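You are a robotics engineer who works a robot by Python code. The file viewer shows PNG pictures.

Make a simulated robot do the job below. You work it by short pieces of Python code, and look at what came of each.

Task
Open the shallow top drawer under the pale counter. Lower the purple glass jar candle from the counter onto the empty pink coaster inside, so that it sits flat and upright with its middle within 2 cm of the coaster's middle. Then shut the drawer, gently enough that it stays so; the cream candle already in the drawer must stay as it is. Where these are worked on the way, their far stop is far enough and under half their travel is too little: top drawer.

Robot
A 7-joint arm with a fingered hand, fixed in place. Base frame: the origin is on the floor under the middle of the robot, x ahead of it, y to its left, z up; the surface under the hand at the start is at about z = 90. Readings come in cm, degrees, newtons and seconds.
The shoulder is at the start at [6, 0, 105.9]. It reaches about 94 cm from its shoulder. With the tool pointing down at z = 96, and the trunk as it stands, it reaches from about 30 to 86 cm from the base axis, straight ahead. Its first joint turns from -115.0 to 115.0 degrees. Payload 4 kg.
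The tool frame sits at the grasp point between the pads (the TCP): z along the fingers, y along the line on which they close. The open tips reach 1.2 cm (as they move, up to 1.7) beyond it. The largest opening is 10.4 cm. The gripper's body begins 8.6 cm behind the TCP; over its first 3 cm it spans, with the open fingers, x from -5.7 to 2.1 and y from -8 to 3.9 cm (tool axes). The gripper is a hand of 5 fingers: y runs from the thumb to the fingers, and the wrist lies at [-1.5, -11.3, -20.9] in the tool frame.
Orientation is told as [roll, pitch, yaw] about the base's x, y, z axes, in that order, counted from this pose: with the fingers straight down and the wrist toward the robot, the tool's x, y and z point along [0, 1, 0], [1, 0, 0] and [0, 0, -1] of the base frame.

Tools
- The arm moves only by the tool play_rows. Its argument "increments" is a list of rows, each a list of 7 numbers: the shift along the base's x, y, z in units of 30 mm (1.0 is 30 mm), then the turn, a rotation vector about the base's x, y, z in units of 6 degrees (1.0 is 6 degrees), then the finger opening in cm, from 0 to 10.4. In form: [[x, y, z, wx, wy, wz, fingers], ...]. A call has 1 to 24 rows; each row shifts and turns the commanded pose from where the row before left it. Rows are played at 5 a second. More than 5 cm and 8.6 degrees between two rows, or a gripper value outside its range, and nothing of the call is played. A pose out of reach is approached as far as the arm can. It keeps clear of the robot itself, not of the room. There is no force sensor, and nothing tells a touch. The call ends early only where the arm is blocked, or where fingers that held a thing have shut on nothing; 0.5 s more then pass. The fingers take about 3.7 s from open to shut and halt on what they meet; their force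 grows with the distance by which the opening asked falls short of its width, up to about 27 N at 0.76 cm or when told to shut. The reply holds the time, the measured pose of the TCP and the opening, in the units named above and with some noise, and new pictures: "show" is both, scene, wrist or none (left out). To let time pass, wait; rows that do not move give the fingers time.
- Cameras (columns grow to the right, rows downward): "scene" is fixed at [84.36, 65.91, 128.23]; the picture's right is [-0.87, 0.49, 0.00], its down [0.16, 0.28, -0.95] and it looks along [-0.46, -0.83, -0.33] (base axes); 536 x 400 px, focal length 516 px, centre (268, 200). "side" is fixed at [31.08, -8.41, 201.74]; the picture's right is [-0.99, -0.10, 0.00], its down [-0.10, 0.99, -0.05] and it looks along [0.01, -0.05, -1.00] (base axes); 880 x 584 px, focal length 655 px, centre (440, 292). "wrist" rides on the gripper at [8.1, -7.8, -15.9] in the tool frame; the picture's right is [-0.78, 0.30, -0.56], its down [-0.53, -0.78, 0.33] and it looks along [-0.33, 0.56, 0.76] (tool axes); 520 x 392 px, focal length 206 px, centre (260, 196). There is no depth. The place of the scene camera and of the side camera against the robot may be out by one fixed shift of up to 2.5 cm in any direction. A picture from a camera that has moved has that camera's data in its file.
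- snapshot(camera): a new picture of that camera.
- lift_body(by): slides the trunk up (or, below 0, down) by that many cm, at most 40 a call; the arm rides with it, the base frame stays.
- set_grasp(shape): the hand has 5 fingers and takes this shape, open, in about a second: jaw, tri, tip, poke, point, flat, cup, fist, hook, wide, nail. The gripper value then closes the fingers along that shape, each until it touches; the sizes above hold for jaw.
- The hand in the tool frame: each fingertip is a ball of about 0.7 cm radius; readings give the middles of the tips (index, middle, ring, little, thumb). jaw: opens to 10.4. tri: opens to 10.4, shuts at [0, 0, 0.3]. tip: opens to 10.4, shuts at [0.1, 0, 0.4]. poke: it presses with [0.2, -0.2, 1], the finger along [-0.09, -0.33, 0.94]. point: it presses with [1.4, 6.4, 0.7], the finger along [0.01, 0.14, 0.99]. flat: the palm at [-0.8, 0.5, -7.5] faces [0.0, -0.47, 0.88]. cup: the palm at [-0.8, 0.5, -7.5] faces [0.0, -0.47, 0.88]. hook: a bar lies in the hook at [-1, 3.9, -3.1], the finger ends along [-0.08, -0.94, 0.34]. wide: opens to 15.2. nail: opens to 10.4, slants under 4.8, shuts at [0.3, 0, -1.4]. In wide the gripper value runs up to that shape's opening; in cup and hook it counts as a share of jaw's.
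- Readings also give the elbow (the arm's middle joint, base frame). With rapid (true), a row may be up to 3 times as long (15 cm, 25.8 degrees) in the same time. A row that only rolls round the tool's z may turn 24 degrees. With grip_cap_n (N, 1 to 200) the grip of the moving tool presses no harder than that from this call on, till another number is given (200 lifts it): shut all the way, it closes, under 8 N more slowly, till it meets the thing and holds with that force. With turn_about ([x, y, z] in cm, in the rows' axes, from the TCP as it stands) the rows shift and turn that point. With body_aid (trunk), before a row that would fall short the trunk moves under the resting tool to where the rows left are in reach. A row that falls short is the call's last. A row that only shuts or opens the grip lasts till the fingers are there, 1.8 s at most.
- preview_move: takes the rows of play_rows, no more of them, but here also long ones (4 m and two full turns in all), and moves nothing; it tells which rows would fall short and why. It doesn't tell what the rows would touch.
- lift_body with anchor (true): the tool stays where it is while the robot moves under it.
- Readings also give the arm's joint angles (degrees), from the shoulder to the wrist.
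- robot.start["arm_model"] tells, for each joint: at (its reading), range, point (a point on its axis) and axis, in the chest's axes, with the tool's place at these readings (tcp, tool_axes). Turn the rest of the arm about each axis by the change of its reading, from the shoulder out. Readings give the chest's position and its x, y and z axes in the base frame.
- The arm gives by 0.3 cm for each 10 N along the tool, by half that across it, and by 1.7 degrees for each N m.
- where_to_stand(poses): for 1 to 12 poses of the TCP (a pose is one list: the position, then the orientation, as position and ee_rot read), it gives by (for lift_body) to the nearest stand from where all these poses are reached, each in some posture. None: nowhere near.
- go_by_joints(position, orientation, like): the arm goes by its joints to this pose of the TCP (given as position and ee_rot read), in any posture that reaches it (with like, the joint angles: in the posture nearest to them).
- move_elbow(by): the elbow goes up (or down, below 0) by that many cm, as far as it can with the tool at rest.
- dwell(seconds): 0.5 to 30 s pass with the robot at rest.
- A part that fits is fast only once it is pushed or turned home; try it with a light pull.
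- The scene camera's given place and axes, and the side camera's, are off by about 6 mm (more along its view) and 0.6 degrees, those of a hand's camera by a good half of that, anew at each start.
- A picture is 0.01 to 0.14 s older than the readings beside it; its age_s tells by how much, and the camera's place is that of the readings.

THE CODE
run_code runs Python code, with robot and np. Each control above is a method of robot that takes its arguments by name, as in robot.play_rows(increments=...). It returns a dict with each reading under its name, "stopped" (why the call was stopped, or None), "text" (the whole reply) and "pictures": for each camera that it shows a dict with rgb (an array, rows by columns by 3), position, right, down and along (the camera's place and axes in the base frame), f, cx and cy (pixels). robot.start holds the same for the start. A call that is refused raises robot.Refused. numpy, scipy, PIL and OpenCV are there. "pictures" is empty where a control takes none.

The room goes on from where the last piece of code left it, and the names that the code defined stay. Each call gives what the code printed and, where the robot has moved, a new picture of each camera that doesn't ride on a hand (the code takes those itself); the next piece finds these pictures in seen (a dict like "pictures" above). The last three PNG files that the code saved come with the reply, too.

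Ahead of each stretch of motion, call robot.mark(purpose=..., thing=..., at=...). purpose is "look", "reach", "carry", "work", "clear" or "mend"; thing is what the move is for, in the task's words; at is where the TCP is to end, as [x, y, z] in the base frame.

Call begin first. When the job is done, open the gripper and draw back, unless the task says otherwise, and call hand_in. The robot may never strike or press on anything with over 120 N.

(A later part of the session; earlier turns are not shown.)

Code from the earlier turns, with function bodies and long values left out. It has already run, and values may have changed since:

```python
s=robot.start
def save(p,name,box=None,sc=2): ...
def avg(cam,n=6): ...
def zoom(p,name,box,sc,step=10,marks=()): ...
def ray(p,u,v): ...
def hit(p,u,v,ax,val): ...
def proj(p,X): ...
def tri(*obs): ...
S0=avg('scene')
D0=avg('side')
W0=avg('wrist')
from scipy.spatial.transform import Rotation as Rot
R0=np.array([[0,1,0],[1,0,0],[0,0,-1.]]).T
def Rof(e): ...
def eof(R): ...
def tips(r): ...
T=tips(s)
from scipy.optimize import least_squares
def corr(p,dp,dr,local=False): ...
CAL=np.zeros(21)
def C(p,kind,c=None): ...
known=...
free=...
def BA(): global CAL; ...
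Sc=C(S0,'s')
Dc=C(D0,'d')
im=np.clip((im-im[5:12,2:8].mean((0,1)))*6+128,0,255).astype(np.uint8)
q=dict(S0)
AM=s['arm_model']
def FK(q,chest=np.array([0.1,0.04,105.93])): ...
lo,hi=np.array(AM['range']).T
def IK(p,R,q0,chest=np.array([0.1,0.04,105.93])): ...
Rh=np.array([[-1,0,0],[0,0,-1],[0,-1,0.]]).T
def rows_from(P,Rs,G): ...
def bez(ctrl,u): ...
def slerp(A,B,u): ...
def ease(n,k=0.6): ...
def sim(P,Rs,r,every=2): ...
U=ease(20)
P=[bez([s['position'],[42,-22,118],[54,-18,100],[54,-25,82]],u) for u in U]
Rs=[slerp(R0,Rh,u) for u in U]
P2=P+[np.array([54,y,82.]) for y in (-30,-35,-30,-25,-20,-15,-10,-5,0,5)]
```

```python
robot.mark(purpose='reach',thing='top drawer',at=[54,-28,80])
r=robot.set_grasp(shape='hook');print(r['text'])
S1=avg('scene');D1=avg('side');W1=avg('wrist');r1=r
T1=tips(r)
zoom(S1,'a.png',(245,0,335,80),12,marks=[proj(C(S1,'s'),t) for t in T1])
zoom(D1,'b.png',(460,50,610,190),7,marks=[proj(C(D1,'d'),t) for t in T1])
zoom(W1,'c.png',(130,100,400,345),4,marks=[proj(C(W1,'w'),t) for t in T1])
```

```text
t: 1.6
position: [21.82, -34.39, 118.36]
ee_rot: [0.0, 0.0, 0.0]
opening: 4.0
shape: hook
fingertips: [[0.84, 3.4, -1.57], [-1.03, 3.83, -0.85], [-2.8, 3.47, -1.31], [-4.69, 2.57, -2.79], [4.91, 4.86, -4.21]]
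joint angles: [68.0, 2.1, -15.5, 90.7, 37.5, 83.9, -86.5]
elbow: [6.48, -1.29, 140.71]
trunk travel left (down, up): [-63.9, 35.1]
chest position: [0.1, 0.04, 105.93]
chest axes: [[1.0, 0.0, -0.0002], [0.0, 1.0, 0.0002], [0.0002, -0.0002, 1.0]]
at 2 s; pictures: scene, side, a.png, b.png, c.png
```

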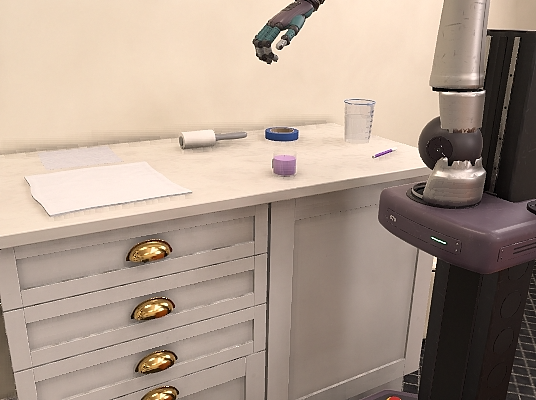

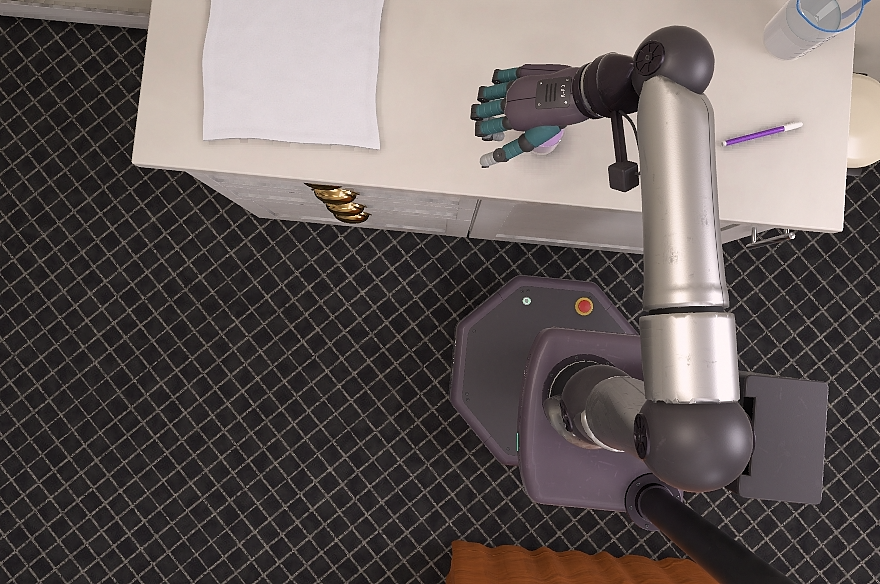

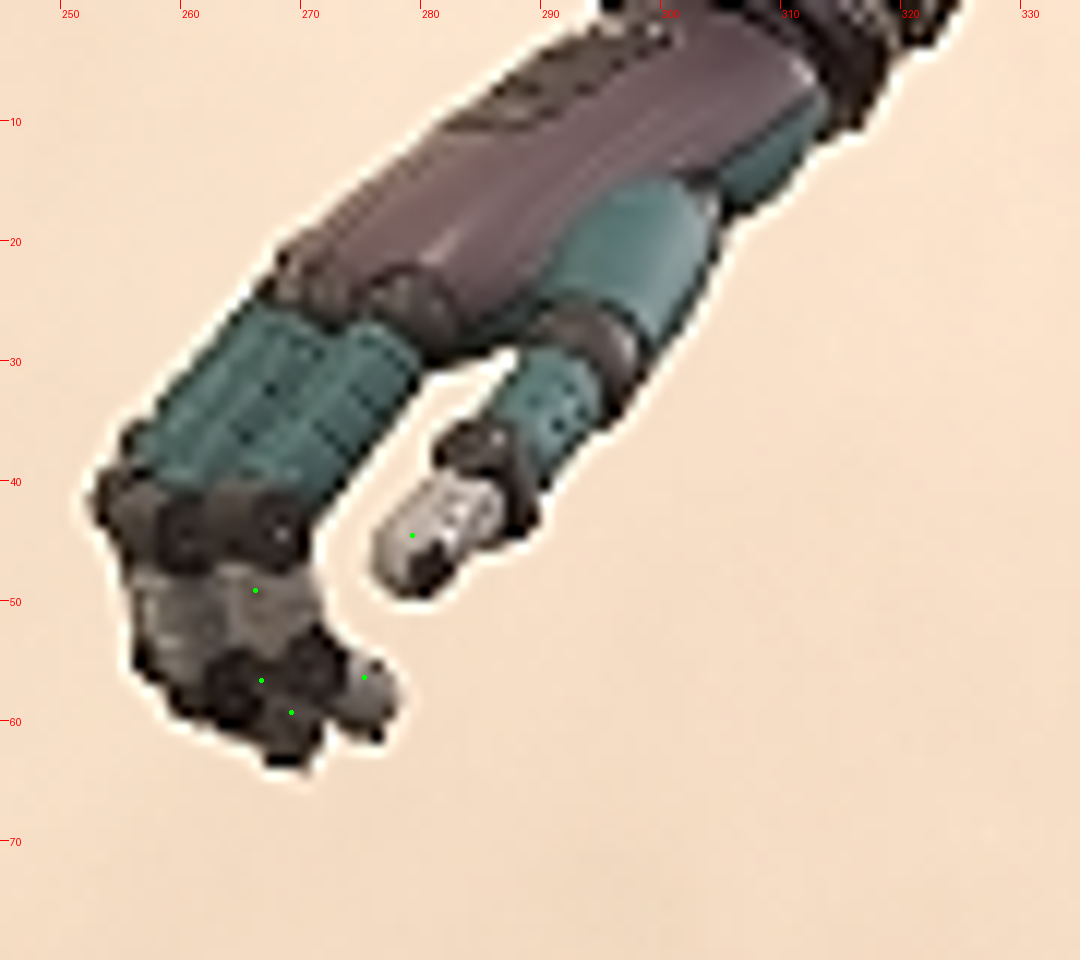

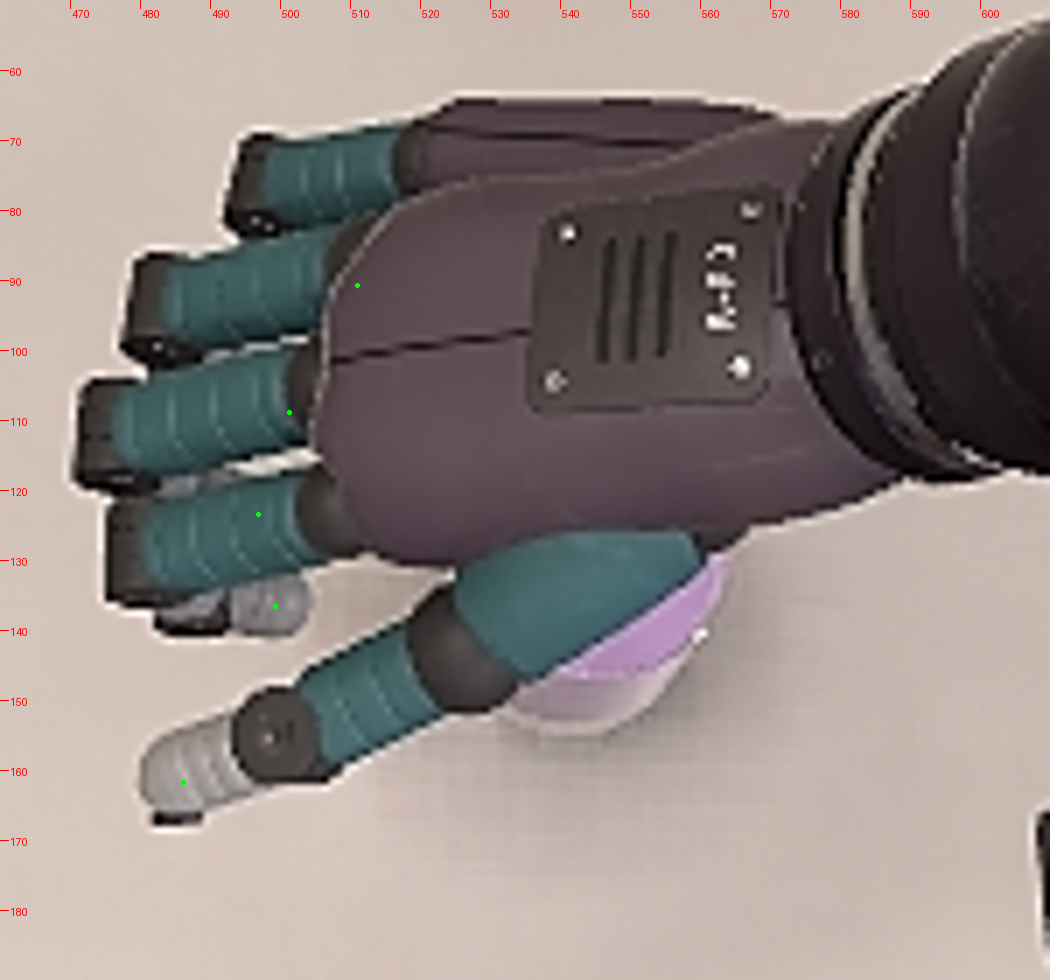

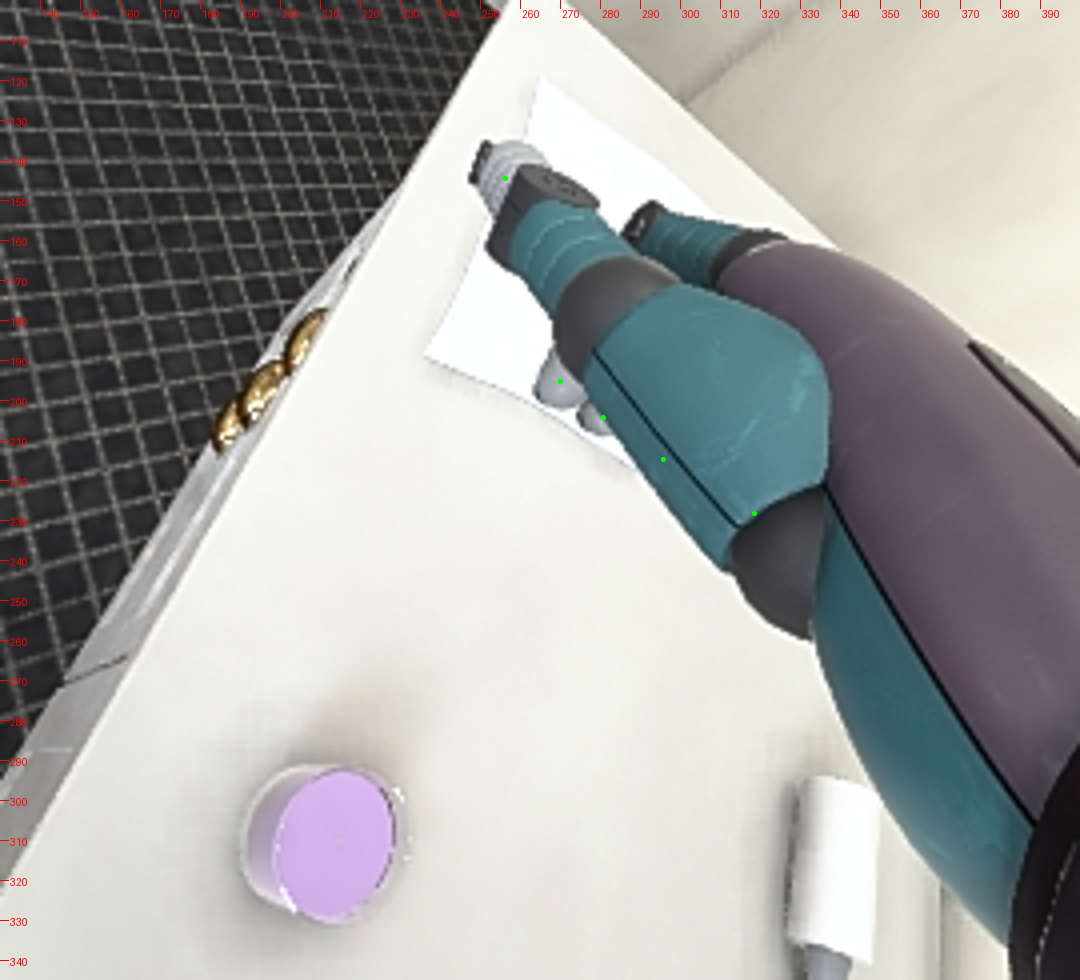

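```python
import warnings;warnings.filterwarnings('ignore')
def Rx(a): return Rot.from_euler('x',a,degrees=True).as_matrix()
def Ry(a): return Rot.from_euler('y',a,degrees=True).as_matrix()
def Rz(a): return Rot.from_euler('z',a,degrees=True).as_matrix()
Rk=Rz(4)@Rx(-15)@Rh
FT=np.array(r1['fingertips']);print(Rk.round(2));print((FT@Rk.T-Rk@FT[1]).round(2))
goal=np.array([55.1,-28.5,76.6])-Rk@FT[1];print(goal)
U=ease(22)
P=[bez([r['position'],[40,-22,118],[54,-14,92],goal],u) for u in U];Rs=[slerp(R0,Rk,u) for u in U]
rows=rows_from(P,Rs,[10.4]*23);a=np.array(rows);print(np.linalg.norm(a[:,:3],axis=1).max()*3,np.linalg.norm(a[:,3:6],axis=1).max()*6)
pv=robot.preview_move(increments=rows+[[0,-2.2,1,0,0,0,10.4],[0,13,0,0,0,0,10.4]])['text'];print(pv)
if pv.startswith('every row'):
    robot.mark(purpose='reach',thing='top drawer',at=goal.round(1).tolist())
    r=robot.play_rows(increments=rows);print(r['text'])
    cmdP=goal.copy();cmdR=Rk.copy()
    r2=r;S2=avg('scene');D2=avg('side');W2=avg('wrist');T2=tips(r);print(T2)
    zoom(S2,'a.png',(100,200,240,320),8,marks=[proj(C(S2,'s'),t) for t in T2])
    zoom(D2,'b.png',(270,160,390,270),9,marks=[proj(C(D2,'d'),t) for t in T2])
    zoom(W2,'c.png',(0,0,520,392),2.5,20,marks=[proj(C(W2,'w'),t) for t in T2])
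```

```text
[[-1.    0.02  0.07]
 [-0.07 -0.26 -0.96]
 [ 0.   -0.97  0.26]]
[[-1.92  0.67  0.23]
 [ 0.    0.    0.  ]
 [ 1.73  0.66  0.23]
 [ 3.5   2.45  0.71]
 [-6.13  2.56 -1.86]]
[ 54.06063369 -28.40202387  80.5194921 ]
3.578133889723251 7.722572474383794
every row is in reach
fingertips at the last pose, as now bent (base frame): [[53.2, 4.5, 79.8], [55.0, 3.9, 79.6], [56.8, 4.5, 79.7], [58.6, 6.3, 80.3], [48.9, 6.4, 77.6]]
t: 6.7
position: [54.06, -28.47, 80.36]
ee_rot: [179.1, 74.7, -86.8]
opening: 3.97
shape: hook
fingertips: [[0.82, 3.31, -1.72], [-1.01, 3.59, -1.01], [-2.84, 3.1, -1.6], [-4.56, 2.08, -3.03], [5.0, 4.77, -4.22]]
joint angles: [6.1, 70.7, -0.2, 83.9, -89.3, 65.8, -27.6]
elbow: [38.7, -3.59, 117.34]
joints allow a turn about the tool's z of: [200.0, -120.0]
trunk travel left (down, up): [-63.9, 35.1]
chest position: [0.05, 0.01, 105.96]
chest axes: [[1.0, 0.0, -0.002], [0.0, 1.0, -0.0003], [0.002, 0.0003, 1.0]]
[[ 53.17125561 -27.74549058  76.71690798]
 [ 55.0501121  -28.37249775  76.62657378]
 [ 56.82725166 -27.5459643   76.93595615]
 [ 58.42846638 -25.77947121  77.53538386]
 [ 48.84953065 -26.02153586  74.66637791]]
at 7 s; pictures: scene, side, a.png, b.png, c.png
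```

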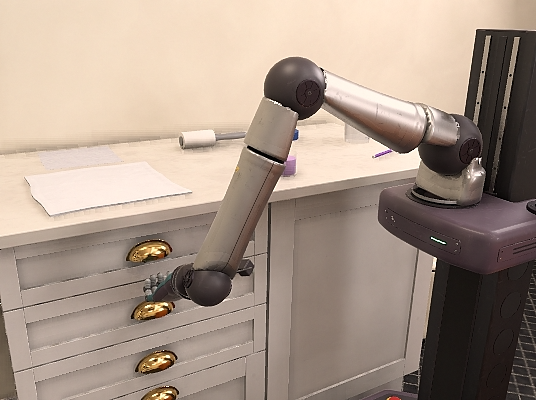

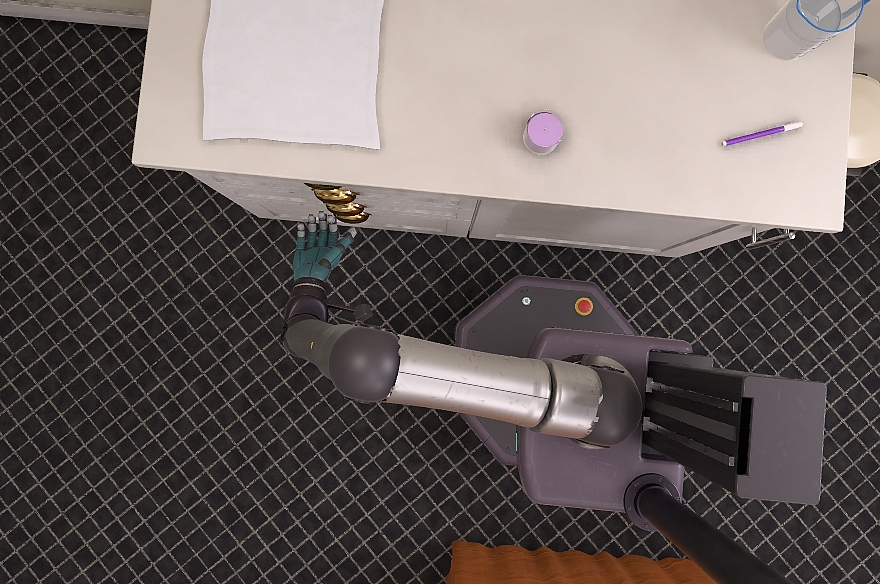

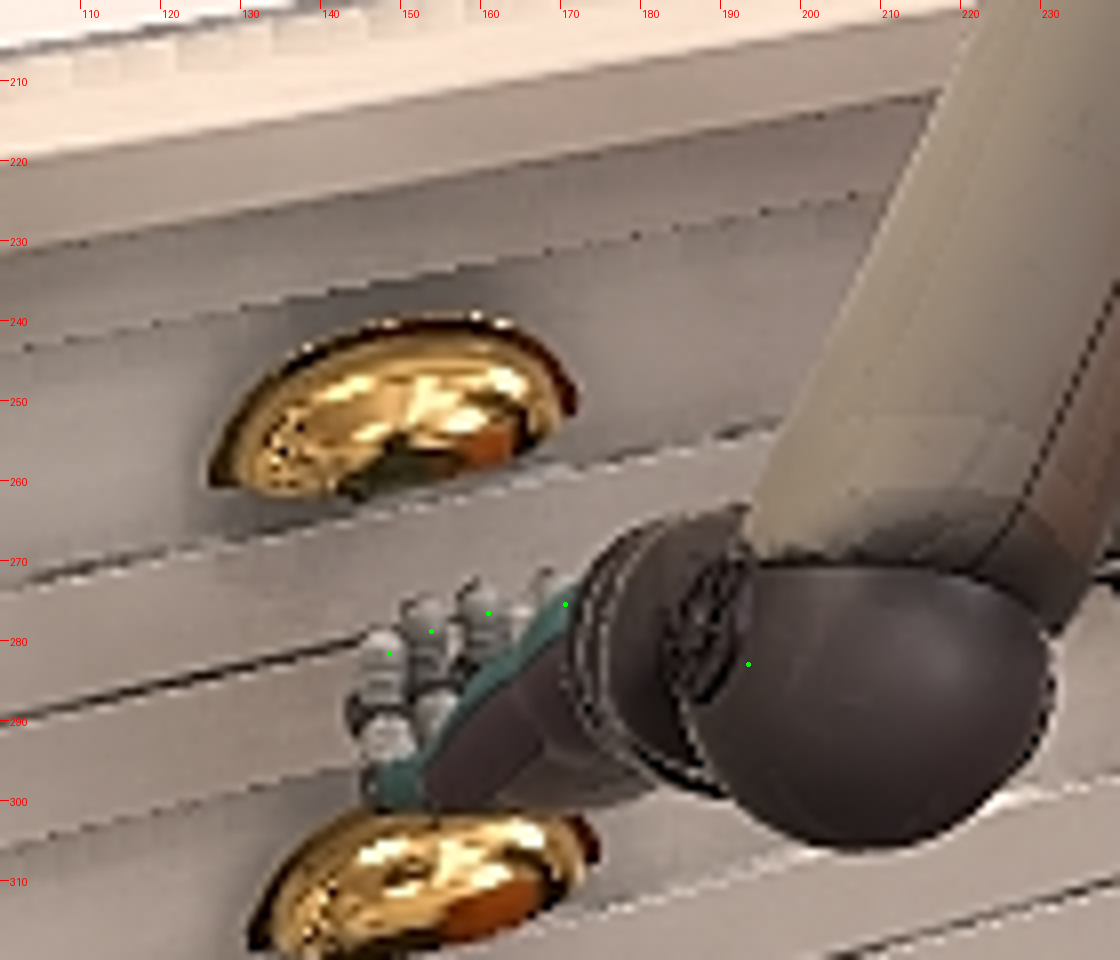

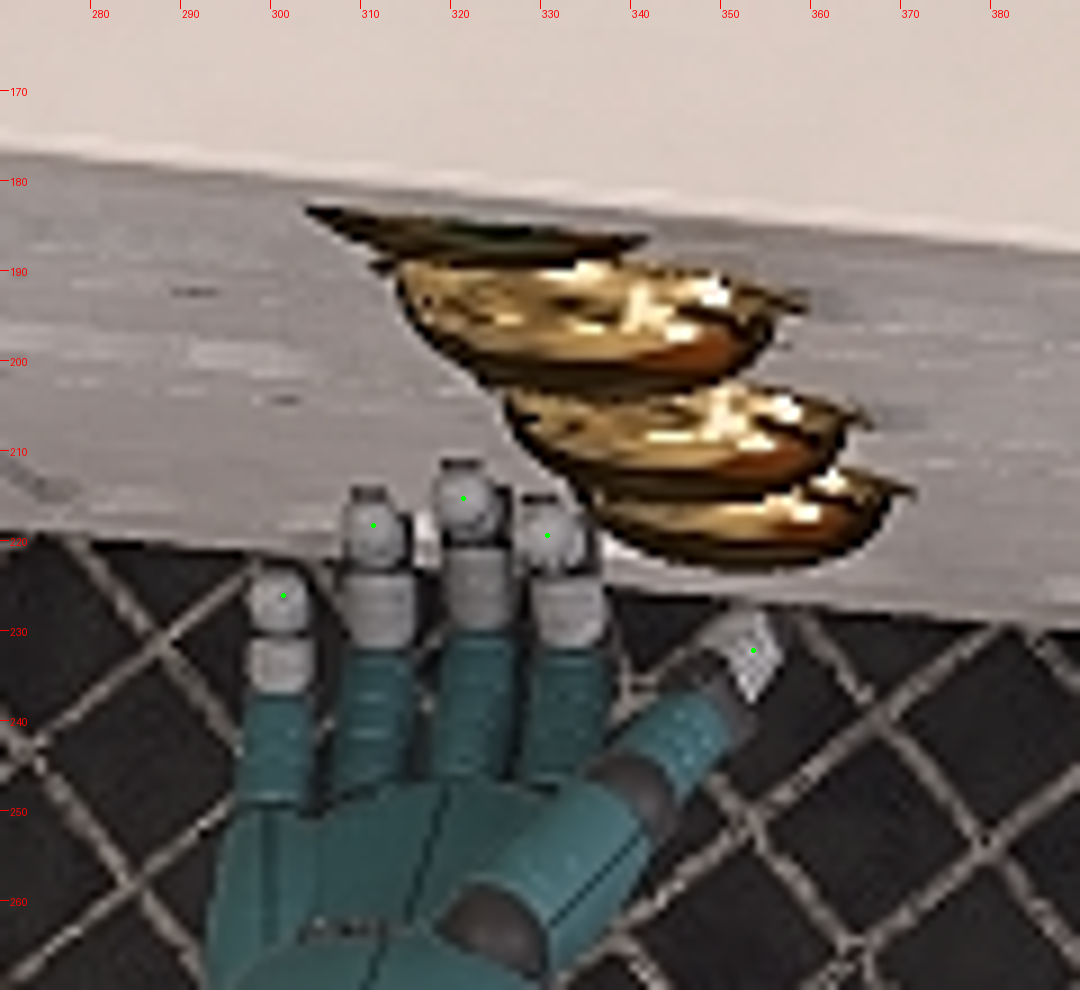

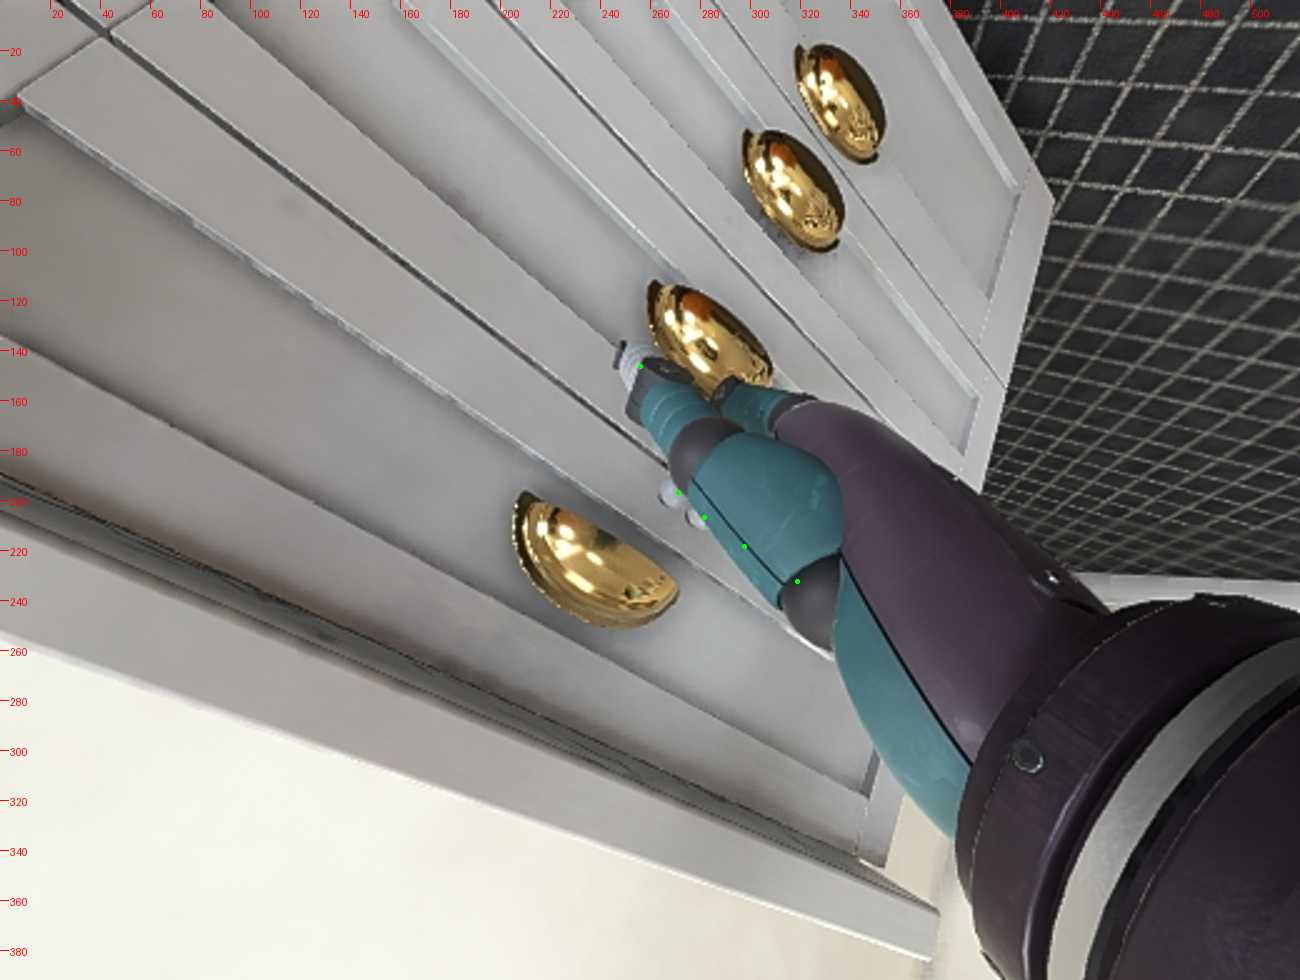

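```python
zoom(W2,'a.png',(195,180,300,265),11,5)
zoom(W2,'b.png',(240,5,370,165),7,10)
zoom(W2,'c.png',(320,285,400,392),9,10)
```

```text
at 7 s; pictures: a.png, b.png, c.png
```

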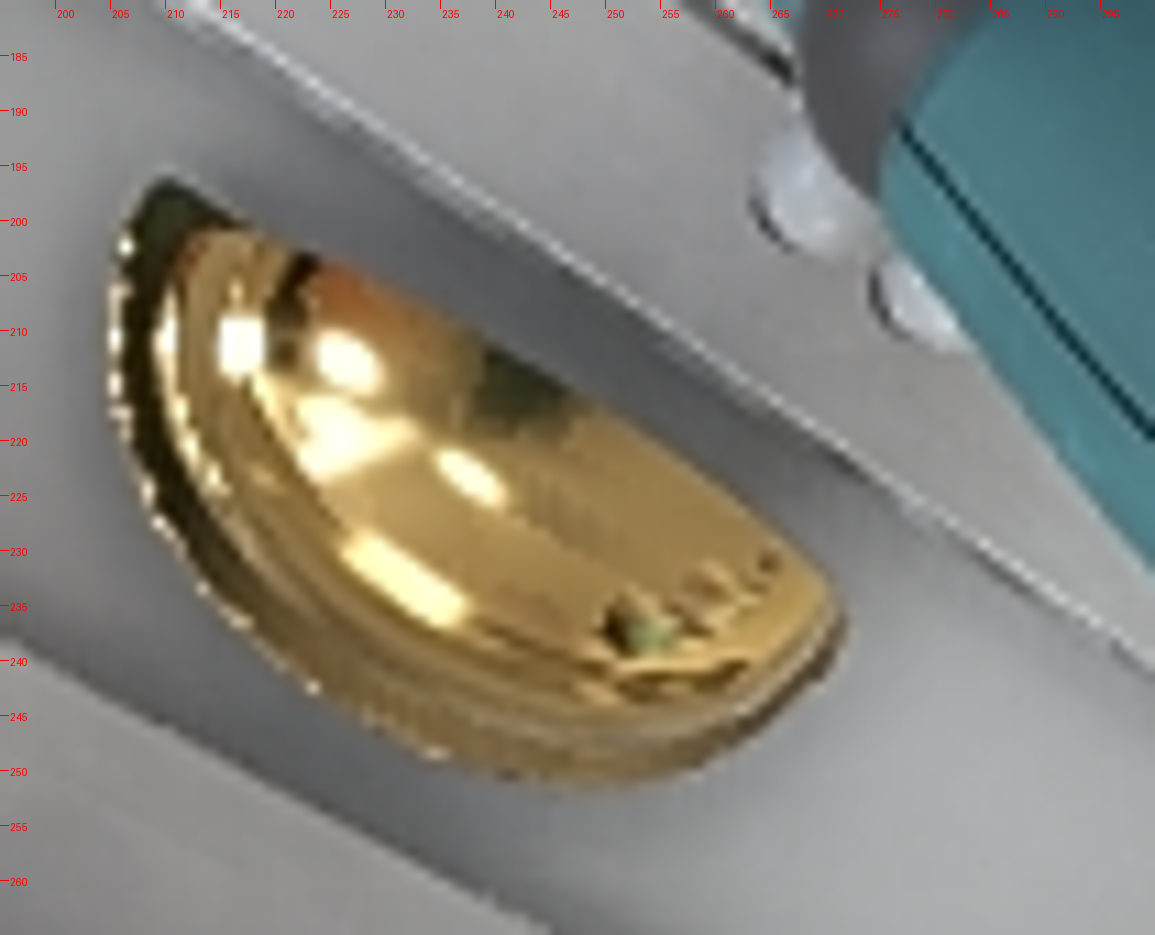

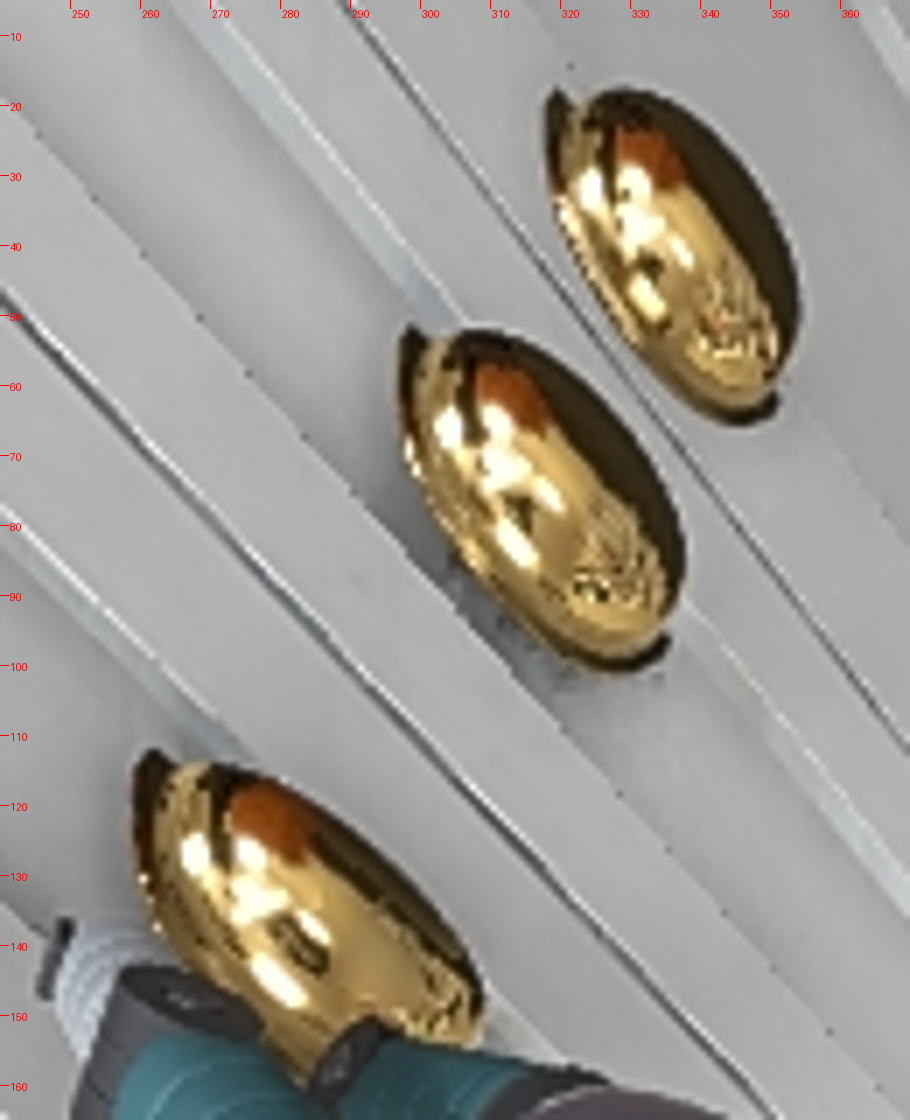

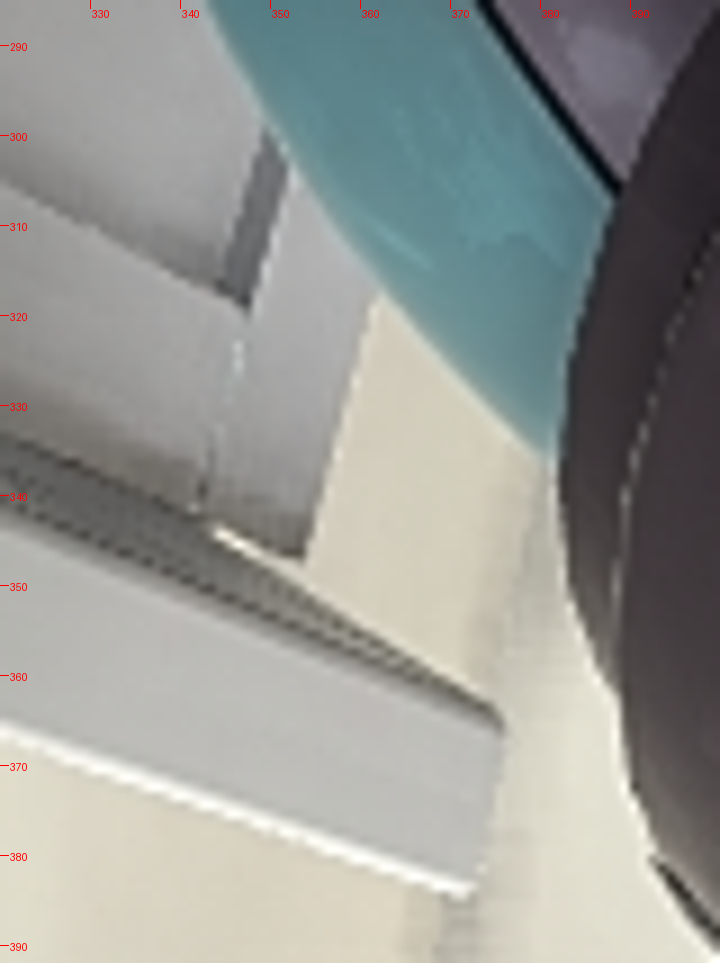

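```python
known+=[(D2,'d',T2[0],(330.5,219.7)),(D2,'d',T2[1],(321.6,215.4)),(D2,'d',T2[2],(311.3,218.6)),(D2,'d',T2[3],(301,226.3)),
(S2,'s',T2[3],(148.2,281.7)),(S2,'s',T2[2],(153.5,278.3)),(S2,'s',T2[1],(160.6,276)),
(S1,'s',T1[0],(275,57.8)),(S1,'s',T1[4],(279.5,45.7)),(D1,'d',T1[0],(498.7,136.4)),(D1,'d',T1[4],(485.5,160.8))]
free['h1r']=[(S0,'s',(172.2,251.8)),(W2,'w',(210,195.8))]
free['h2r'].append((W2,'w',(261.8,111.5)))
free['h3r']=[(D0,'d',(366.8,207.4)),(W2,'w',(298.7,51.3)),(S0,'s',(177.5,359.5))]
free['h4r']=[(D0,'d',(372,214.8)),(W2,'w',(319.5,17.3))]
free['cc'].append((W2,'w',(372.6,384.6)))
free['pTL']=[(S0,'s',(16,259.3)),(W2,'w',(347.4,319.4))]
o=BA()
Sc=C(S0,'s');Dc=C(D0,'d');Wc=C(W2,'w')
X=dict(zip(free,o.x[21:].reshape(-1,3)))
yp=X['h1r'][1];zr=X['h1r'][2]
print('rim1',[hit(Wc,*uv,2,zr).round(2) for uv in [(215,199.5),(223,202.8),(235,208.8),(248,216.3),(260,224),(268,230.5),(272,236)]])
print('rim3',[hit(Wc,*uv,2,X['h3r'][2]).round(2) for uv in [(301,53.5),(308,52),(317,54.5),(326,62),(333,71),(337.5,82),(337,91),(334.5,95.5)]])
print('top view rim1',hit(Dc,323,189.7,2,zr))
print('frame',hit(Wc,347.4,319.4,0,X['pTL'][0]),hit(Wc,344.3,317,0,X['pTL'][0]),hit(Wc,353.7,347.3,1,X['pTL'][1]))
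print('rail',hit(Wc,245,202,1,X['pTL'][1]),hit(Wc,261,182.5,1,X['pTL'][1]))
print('cup top',hit(Wc,225,243.5,1,yp),hit(Wc,228,240,1,yp), 'far',hit(Wc,272,237,1,yp))
```

```text
cal [-0.7   0.34 -0.62 -0.08  0.2  -0.05  0.62  0.61 -0.27  0.   -0.16 -0.01
 -0.43  0.06 -0.18  0.1  -0.16 -0.02 -0.01 -0.05  0.14] cost 11.60272032930092 max 1.5590889005476196
cl1 [ 43.51 -38.49  90.45] [0.09 0.11 0.15]
cl2 [ 73.86 -37.14  90.41] [0.11 0.12 0.14]
cc [ 85.79 -32.1   89.79] [0.14 0.1  0.11]
wick [ 16.24 -43.35  94.59] [0.08 0.13 0.19]
h2r [ 49.9  -35.74  63.57] [0.08 0.17 0.18]
h2l [ 60.26 -35.73  63.75] [0.11 0.17 0.22]
pen [-15.25 -45.43  90.12] [0.24 0.24 0.28]
h1r [ 49.88 -35.66  77.99] [0.08 0.3  0.11]
h3r [ 49.91 -35.73  49.2 ] [0.1  0.2  0.28]
h4r [ 49.91 -35.96  38.39] [0.14 0.31 0.67]
pTL [ 81.11 -35.76  83.05] [0.14 0.15 0.1 ]
rim1 [array([ 50.67, -35.83,  77.99]), array([ 51.51, -35.01,  77.99]), array([ 52.93, -34.25,  77.99]), array([ 54.7 , -33.82,  77.99]), array([ 56.59, -33.73,  77.99]), array([ 58.36, -34.25,  77.99]), array([ 60.14, -35.6 ,  77.99])]
rim3 [array([ 50.38, -35.66,  49.2 ]), array([ 50.97, -34.56,  49.2 ]), array([ 52.22, -33.65,  49.2 ]), array([ 54.07, -33.23,  49.2 ]), array([ 55.97, -33.22,  49.2 ]), array([ 58.  , -33.76,  49.2 ]), array([ 59.37, -34.83,  49.2 ]), array([ 59.86, -35.74,  49.2 ])]
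top view rim1 [ 54.93568302 -33.1062065   77.98789291]
frame [ 81.11320141 -35.721081    82.99616913] [ 81.11320141 -36.37950664  82.86772453] [ 84.86594498 -35.75643945  86.54917187]
rail [ 54.24786555 -35.75643945  76.10673285] [ 54.96381543 -35.75643945  72.46893538]
cup top [ 54.48634175 -35.65761009  81.92475948] [ 54.61776264 -35.65761009  81.39006649] far [ 60.24383671 -35.65761009  78.09236732]
at 7 s; pictures: none, as the robot has not moved
```

```python
def go(P,Rs,G,**kw):
    global cmdP,cmdR,r
    P=[cmdP]+[np.array(p,float) for p in P];Rs=[cmdR]+list(Rs)
    G=[None]+(list(G) if np.ndim(G) else [G]*(len(P)-1))
    r=robot.play_rows(increments=rows_from(P,Rs,G),**kw)
    cmdP=P[-1].copy();cmdR=Rs[-1].copy()
    print(r['text']);print('stopped',r['stopped'],'cmd',cmdP.round(2),'err',(np.array(r['position'])-cmdP).round(2),np.degrees(Rot.from_matrix(Rof(r['ee_rot'])@cmdR.T).as_rotvec()).round(2));print(tips(r).round(2))
    return r
def line(p,R,n,k=0.6):
    U=ease(n,k)[1:];return [cmdP+(np.array(p)-cmdP)*u for u in U],[slerp(cmdR,R,u) for u in U]
FT=np.array(r2['fingertips']);Rk=Rz(1.5)@Rx(-15)@Rh
off=T2[1]-(cmdP+cmdR@FT[1]);print(off)
goal=np.array([55.08,-35.15,76.5])-Rk@FT[1]-off
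robot.mark(purpose='reach',thing='top drawer',at=goal.round(1).tolist())
go(*line(goal,Rk,7,0.9),10.4)
def look(sb=(100,200,240,320),db=(270,150,390,260),wb=(170,120,370,300)):
    global S,D,W
    S=avg('scene',4);D=avg('side',4);W=avg('wrist',4);T=tips(r)
    for p,k,b,n in ((S,'s',sb,'a.png'),(D,'d',db,'b.png'),(W,'w',wb,'c.png')):
        zoom(p,n,b,min(1100/(b[2]-b[0]),950/(b[3]-b[1])),10 if b[2]-b[0]<260 else 20,marks=[proj(C(p,k),t) for t in T])
look();W3=W;r3=r
```

```text
[-0.01482285 -0.08723954 -0.16383737]
t: 8.8
position: [54.1, -35.12, 80.16]
ee_rot: [179.7, 75.4, -88.6]
opening: 3.97
shape: hook
fingertips: [[0.82, 3.31, -1.72], [-0.98, 3.62, -1.06], [-2.84, 3.1, -1.6], [-4.56, 2.08, -3.03], [5.0, 4.77, -4.22]]
joint angles: [11.5, 72.3, -3.3, 78.9, -89.4, 61.0, -31.4]
elbow: [38.67, -6.82, 116.66]
joints allow a turn about the tool's z of: [190.0, -100.0]
trunk travel left (down, up): [-63.9, 35.1]
chest position: [0.05, 0.01, 105.96]
chest axes: [[1.0, 0.0002, -0.0019], [-0.0002, 1.0, -0.0003], [0.0019, 0.0003, 1.0]]
stopped None cmd [ 54.09 -35.14  80.39] err [ 0.01  0.02 -0.23] [0.4  0.09 0.19]
[[ 53.25 -34.31  76.52]
 [ 55.07 -34.98  76.39]
 [ 56.91 -34.27  76.75]
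 [ 58.58 -32.58  77.38]
 [ 49.01 -32.39  74.49]]
at 9 s; pictures: scene, side, a.png, b.png, c.png
```

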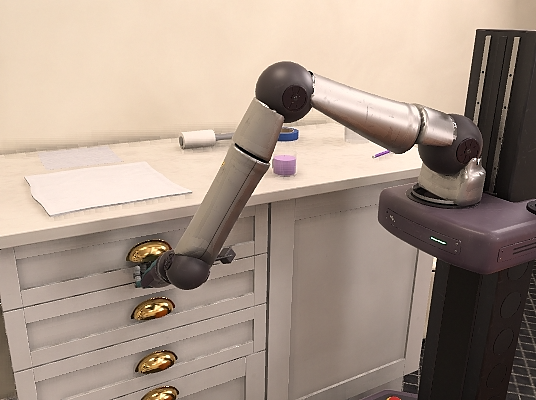

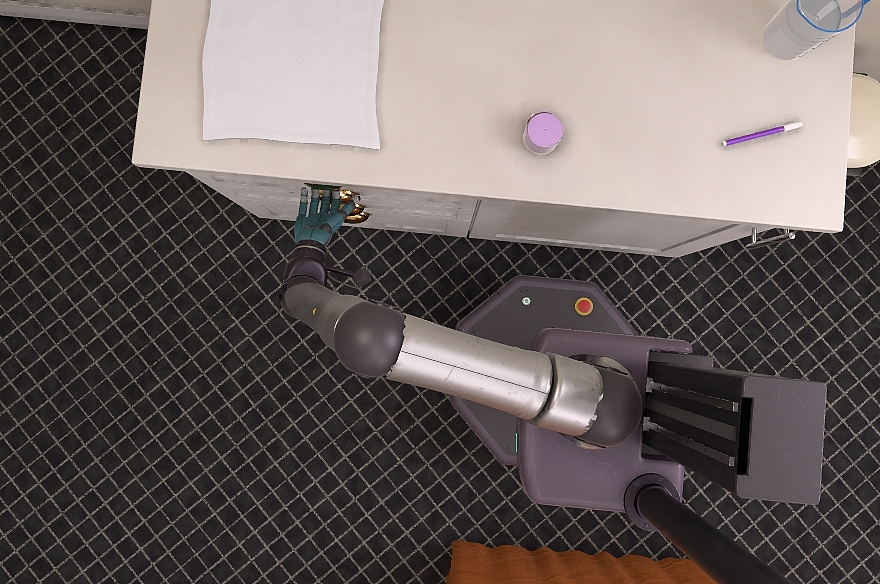

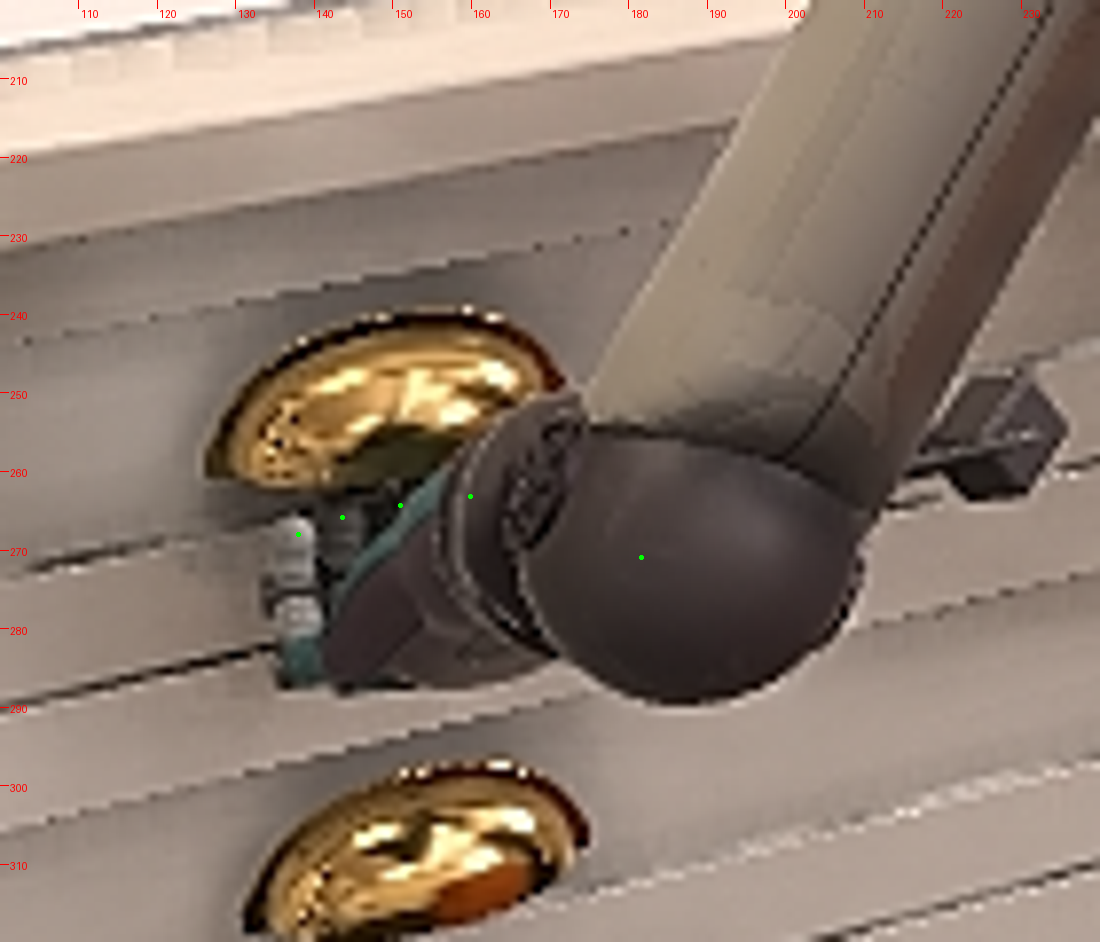

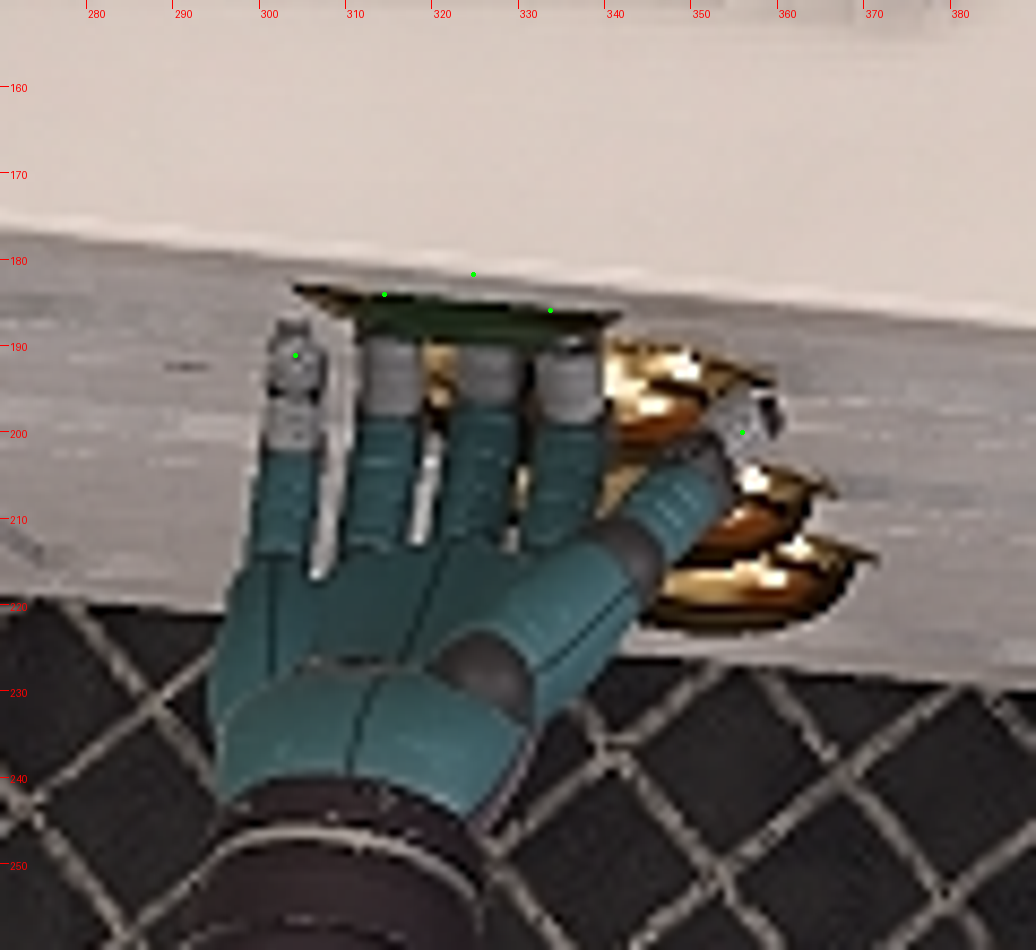

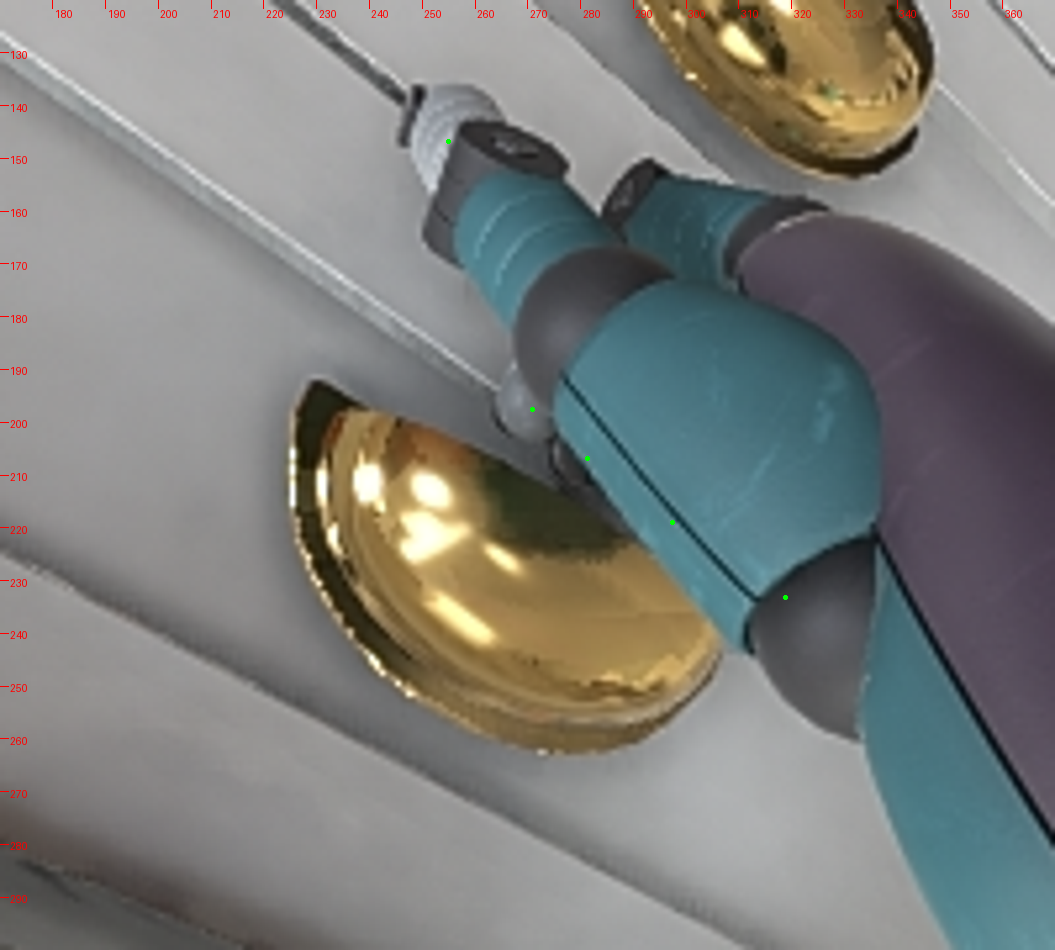

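```python
goal=cmdP+[0,-0.08,2.5]
robot.mark(purpose='reach',thing='top drawer',at=goal.round(1).tolist())
go(*line(goal,Rk,5,0.7),10.4)
look()
```

```text
t: 10.5
position: [54.15, -34.75, 81.63]
ee_rot: [171.4, 75.7, -95.8]
opening: 3.97
shape: hook
fingertips: [[0.82, 3.31, -1.72], [-0.94, 3.68, -0.95], [-2.84, 3.1, -1.6], [-4.78, 3.15, -2.99], [5.0, 4.77, -4.22]]
joint angles: [11.8, 69.4, -2.3, 81.2, -89.3, 61.5, -34.2]
elbow: [37.95, -6.76, 118.47]
joints allow a turn about the tool's z of: [200.0, -130.0]
trunk travel left (down, up): [-63.9, 35.1]
chest position: [0.41, 0.11, 106.01]
chest axes: [[1.0, 0.0002, -0.0036], [-0.0002, 1.0, 0.0003], [0.0036, -0.0003, 1.0]]
stopped None cmd [ 54.09 -35.22  82.89] err [ 0.06  0.47 -1.26] [0.78 2.15 1.02]
[[ 53.16 -33.93  78.03]
 [ 54.95 -34.69  77.8 ]
 [ 56.82 -33.84  78.13]
 [ 58.69 -32.42  77.67]
 [ 48.82 -32.06  76.16]]
at 10 s; pictures: scene, side, a.png, b.png, c.png
```

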